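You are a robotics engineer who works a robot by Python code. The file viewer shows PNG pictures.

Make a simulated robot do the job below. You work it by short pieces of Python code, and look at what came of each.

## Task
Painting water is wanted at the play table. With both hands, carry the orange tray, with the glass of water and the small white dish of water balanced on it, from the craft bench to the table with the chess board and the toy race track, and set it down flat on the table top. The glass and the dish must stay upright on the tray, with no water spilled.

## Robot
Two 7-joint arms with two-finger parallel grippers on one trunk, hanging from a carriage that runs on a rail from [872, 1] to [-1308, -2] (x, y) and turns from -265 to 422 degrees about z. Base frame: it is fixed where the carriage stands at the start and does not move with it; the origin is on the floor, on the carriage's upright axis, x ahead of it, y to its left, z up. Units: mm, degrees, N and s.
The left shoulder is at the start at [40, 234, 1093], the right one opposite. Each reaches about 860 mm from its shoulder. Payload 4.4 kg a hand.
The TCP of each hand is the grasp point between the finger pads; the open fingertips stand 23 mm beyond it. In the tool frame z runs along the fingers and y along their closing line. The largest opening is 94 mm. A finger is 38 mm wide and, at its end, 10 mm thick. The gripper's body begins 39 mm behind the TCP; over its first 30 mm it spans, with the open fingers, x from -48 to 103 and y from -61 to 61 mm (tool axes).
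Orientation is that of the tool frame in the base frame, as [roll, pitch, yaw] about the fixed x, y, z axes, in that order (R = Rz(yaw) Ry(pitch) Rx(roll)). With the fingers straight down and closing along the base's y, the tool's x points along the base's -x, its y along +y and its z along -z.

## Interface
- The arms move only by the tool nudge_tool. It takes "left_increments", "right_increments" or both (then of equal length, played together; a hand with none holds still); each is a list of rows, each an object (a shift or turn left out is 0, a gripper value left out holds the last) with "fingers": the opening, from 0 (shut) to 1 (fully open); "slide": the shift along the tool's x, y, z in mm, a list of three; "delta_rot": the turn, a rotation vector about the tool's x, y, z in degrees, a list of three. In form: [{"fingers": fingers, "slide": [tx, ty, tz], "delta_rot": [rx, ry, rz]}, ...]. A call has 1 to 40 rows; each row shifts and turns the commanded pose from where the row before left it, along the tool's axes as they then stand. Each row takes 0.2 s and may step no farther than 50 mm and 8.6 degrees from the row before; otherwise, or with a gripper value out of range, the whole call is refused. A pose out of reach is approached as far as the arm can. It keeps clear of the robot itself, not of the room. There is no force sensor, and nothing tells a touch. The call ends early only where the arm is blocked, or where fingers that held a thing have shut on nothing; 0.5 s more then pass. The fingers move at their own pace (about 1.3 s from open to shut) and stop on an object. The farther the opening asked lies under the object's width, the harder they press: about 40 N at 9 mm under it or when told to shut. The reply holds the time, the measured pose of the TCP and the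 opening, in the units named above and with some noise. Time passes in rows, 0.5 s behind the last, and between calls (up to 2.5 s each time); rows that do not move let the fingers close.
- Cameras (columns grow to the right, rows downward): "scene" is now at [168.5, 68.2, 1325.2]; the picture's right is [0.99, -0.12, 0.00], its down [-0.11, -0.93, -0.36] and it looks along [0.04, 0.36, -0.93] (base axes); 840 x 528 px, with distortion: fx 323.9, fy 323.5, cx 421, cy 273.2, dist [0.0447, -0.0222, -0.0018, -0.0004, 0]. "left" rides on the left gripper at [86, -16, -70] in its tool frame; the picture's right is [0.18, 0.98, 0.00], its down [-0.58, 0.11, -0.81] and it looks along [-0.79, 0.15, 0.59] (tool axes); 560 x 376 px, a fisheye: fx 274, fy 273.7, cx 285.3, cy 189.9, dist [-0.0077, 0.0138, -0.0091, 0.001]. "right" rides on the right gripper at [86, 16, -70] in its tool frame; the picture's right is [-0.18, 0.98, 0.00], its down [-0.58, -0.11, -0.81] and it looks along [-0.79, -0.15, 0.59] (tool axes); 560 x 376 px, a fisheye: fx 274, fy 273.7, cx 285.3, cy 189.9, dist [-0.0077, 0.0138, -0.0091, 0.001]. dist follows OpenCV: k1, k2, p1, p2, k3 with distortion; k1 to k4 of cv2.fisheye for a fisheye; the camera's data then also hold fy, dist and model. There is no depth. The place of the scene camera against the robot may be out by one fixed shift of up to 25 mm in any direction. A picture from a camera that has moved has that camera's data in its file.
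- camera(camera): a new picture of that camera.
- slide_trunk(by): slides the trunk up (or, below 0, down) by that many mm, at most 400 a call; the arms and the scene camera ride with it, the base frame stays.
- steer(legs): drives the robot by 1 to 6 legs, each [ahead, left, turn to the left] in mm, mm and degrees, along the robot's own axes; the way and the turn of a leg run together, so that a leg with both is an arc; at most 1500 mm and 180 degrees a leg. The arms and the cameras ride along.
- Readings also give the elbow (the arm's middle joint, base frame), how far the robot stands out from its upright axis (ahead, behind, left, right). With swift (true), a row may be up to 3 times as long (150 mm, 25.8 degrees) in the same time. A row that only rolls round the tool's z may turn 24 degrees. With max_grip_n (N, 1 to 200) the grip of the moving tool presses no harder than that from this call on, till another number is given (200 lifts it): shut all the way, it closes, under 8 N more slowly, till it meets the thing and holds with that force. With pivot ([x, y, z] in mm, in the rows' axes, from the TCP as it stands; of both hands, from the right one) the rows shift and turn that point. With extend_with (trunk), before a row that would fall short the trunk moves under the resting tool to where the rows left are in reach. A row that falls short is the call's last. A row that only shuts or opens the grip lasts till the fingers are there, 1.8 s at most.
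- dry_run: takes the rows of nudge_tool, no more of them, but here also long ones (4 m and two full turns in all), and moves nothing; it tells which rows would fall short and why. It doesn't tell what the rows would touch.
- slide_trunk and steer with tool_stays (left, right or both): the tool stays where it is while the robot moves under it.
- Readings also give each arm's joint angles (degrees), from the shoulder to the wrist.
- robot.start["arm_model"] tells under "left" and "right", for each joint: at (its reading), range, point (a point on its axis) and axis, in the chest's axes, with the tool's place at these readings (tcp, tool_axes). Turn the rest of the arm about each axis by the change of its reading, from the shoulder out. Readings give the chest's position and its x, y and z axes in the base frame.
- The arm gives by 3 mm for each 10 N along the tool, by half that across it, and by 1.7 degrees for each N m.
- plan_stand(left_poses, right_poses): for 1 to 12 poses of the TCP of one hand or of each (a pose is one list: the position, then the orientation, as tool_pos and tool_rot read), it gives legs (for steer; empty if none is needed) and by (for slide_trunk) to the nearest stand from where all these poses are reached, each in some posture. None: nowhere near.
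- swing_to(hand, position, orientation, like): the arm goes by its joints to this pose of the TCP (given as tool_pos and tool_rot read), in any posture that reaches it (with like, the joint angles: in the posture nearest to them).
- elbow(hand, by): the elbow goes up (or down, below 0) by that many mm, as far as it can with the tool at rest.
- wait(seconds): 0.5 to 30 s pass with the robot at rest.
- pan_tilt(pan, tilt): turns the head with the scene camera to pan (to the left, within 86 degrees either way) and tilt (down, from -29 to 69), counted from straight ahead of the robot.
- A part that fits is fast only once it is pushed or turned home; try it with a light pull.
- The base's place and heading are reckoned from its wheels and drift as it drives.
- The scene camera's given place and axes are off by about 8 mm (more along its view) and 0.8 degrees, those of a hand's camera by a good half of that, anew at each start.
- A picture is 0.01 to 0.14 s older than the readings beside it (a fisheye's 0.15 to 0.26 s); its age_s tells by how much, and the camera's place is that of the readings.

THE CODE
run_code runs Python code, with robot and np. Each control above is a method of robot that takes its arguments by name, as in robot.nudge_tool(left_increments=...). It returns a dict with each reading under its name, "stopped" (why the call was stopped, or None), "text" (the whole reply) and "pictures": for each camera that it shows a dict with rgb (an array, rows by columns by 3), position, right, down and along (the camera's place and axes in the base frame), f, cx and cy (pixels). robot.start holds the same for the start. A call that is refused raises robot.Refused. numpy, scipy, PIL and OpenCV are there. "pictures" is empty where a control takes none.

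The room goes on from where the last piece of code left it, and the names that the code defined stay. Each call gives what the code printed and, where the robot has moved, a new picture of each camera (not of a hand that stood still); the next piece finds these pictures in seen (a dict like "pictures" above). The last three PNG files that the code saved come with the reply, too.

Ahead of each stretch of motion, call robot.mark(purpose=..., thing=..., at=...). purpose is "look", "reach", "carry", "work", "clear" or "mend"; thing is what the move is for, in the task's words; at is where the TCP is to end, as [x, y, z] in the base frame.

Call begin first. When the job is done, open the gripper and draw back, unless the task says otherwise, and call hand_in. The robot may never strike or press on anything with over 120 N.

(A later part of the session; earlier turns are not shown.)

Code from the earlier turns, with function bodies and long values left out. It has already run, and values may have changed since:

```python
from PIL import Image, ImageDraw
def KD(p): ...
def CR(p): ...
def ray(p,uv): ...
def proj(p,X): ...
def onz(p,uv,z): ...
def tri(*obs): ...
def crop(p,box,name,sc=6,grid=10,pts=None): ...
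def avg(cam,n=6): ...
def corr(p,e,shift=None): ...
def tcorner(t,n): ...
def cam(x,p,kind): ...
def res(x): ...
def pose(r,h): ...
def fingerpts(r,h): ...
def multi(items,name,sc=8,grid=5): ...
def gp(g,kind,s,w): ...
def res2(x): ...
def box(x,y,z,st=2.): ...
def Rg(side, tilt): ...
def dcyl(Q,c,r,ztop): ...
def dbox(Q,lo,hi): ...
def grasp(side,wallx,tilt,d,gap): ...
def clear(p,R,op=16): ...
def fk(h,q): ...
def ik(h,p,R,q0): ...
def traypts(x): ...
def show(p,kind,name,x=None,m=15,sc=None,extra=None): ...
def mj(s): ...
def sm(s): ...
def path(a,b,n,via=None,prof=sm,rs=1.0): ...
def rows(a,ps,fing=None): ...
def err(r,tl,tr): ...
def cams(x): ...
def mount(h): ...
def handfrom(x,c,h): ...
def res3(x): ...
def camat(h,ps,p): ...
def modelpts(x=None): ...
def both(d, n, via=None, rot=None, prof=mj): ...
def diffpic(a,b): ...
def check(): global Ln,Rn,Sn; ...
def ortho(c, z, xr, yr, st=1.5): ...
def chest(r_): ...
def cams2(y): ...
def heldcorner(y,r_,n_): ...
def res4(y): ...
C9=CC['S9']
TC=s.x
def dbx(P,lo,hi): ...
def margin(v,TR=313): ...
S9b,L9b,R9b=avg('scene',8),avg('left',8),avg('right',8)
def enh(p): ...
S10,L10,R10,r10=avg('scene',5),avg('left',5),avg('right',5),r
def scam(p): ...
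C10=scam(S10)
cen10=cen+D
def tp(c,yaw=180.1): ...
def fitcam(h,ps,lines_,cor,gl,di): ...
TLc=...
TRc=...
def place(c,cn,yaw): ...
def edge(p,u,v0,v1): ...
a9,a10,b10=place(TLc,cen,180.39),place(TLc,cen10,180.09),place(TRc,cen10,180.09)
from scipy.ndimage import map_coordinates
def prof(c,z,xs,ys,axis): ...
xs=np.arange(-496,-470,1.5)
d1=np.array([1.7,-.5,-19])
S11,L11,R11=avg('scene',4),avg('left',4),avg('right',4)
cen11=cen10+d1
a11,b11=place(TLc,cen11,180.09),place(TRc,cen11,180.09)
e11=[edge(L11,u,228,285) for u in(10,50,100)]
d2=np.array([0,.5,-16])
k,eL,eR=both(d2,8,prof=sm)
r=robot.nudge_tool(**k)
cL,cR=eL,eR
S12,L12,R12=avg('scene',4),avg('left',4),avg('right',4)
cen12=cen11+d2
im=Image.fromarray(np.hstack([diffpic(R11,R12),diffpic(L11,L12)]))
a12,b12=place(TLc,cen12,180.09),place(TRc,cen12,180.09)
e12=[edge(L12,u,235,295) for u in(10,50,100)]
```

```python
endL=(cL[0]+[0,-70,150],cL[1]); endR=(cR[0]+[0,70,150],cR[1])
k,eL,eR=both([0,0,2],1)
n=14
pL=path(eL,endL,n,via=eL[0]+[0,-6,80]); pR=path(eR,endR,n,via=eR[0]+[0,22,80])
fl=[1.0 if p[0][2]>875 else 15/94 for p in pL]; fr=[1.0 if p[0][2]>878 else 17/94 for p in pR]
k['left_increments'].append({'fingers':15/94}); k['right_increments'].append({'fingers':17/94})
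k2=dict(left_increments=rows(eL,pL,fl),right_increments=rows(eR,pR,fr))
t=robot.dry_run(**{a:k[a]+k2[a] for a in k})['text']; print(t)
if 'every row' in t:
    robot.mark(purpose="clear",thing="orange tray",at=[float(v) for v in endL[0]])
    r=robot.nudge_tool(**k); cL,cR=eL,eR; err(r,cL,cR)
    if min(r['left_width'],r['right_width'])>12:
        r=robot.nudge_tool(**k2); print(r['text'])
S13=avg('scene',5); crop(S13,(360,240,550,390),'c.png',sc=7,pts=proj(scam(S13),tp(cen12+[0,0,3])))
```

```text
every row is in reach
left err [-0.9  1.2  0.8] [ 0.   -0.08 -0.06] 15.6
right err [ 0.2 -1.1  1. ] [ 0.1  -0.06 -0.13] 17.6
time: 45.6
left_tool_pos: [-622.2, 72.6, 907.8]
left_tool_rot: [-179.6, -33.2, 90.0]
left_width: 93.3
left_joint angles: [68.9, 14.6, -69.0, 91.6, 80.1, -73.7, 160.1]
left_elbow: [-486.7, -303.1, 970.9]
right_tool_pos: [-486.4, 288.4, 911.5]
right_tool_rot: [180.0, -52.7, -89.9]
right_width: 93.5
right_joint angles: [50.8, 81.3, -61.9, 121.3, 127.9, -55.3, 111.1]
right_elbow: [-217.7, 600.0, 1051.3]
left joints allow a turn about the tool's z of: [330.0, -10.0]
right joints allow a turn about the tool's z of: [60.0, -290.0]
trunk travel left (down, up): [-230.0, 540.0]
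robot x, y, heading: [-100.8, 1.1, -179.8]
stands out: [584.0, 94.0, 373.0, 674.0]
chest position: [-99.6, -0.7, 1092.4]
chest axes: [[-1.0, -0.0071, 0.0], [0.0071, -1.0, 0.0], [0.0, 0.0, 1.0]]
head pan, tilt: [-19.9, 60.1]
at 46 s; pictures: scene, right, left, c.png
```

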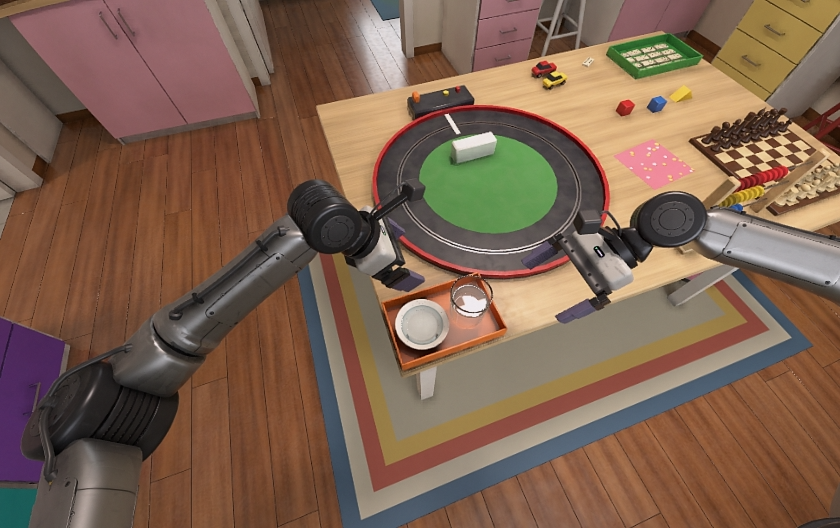

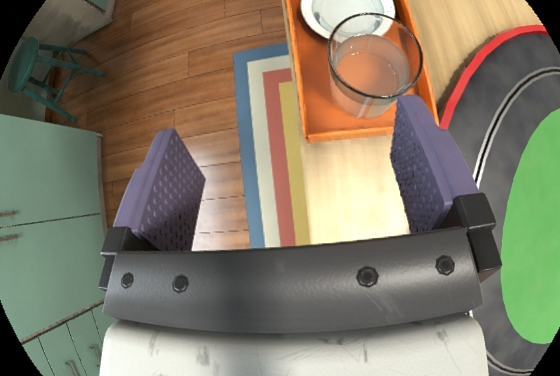

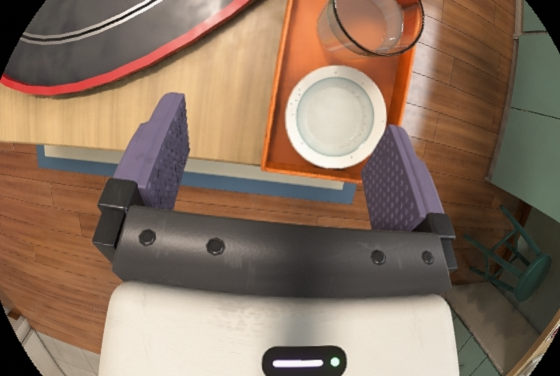

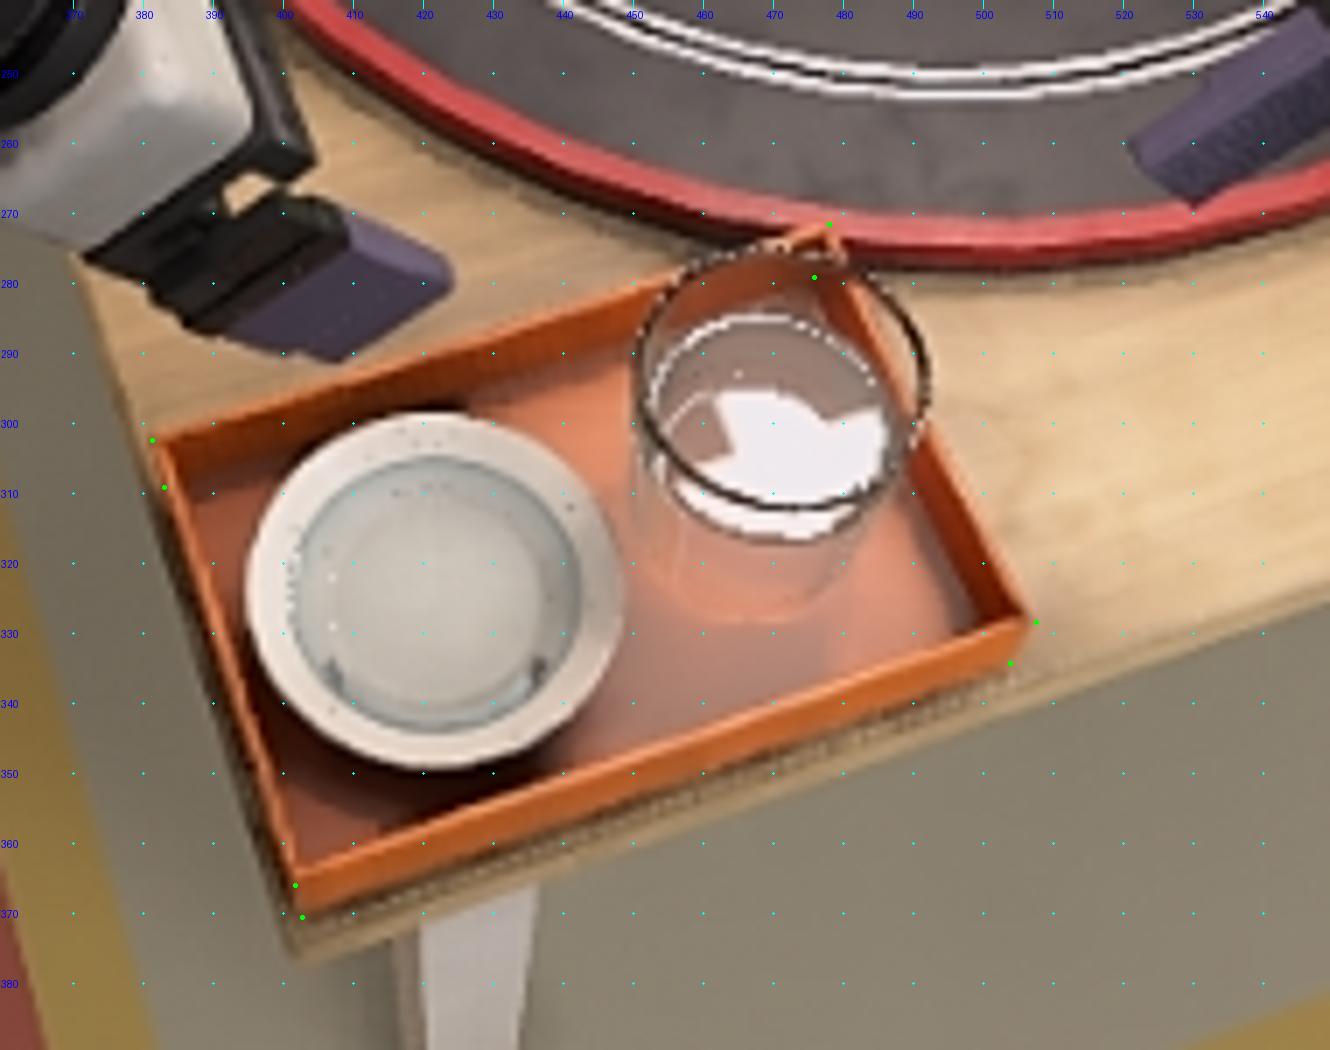

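```python
L13,R13=avg('left',6),avg('right',6)
crop(L13,(230,0,440,200),'a.png',sc=5,grid=0); crop(R13,(265,0,470,170),'b.png',sc=5,grid=0)
```

```text
at 46 s; pictures: a.png, b.png
```

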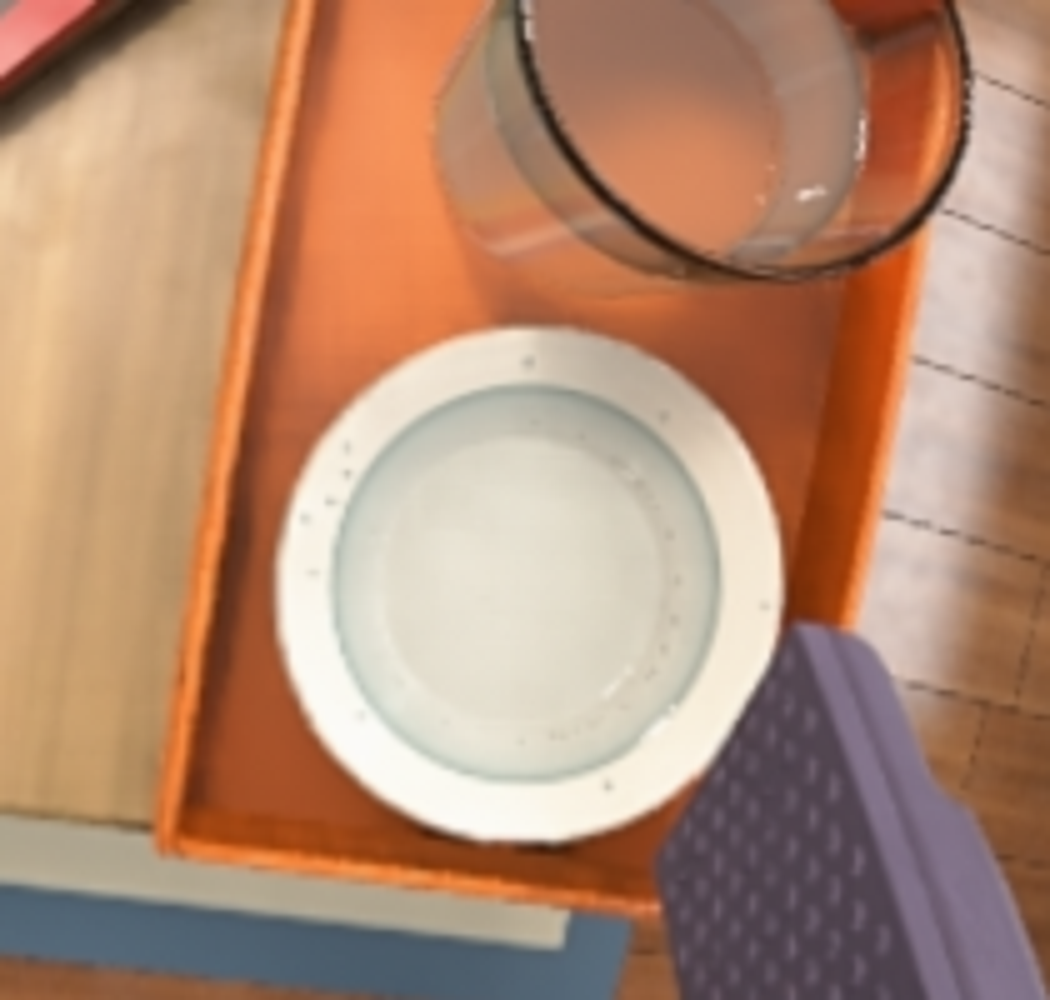

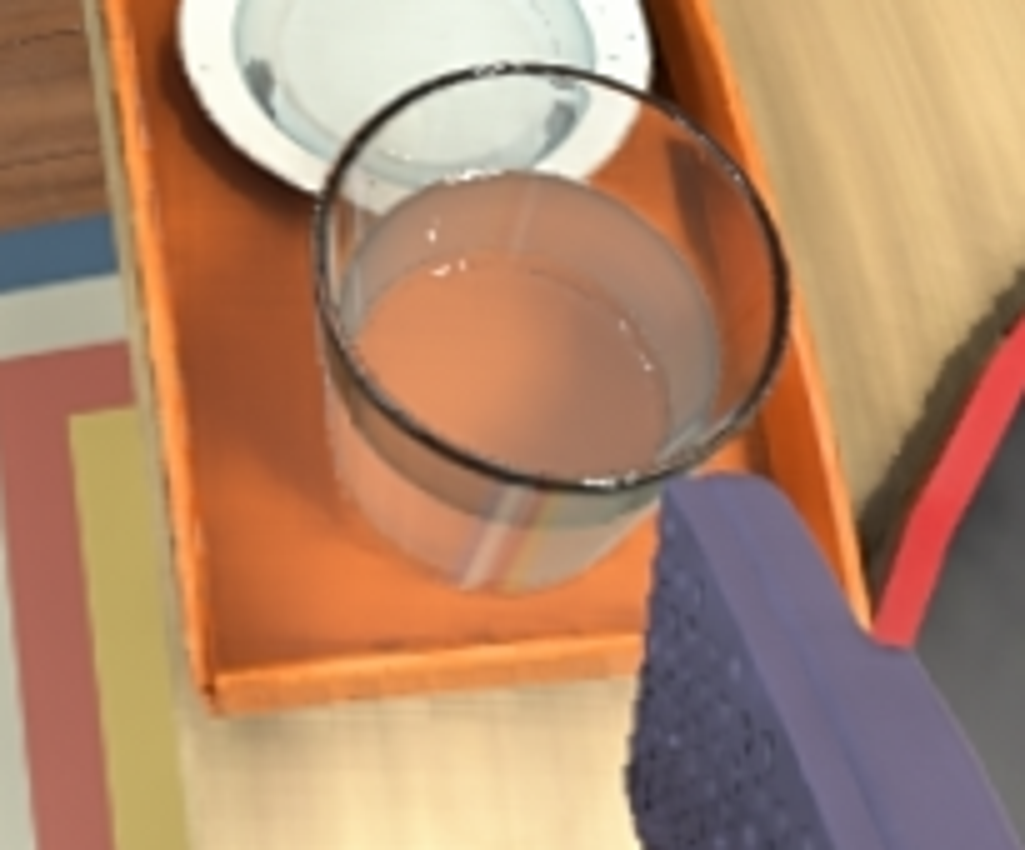

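Request:
hand_in()

```text
Handed in.
```

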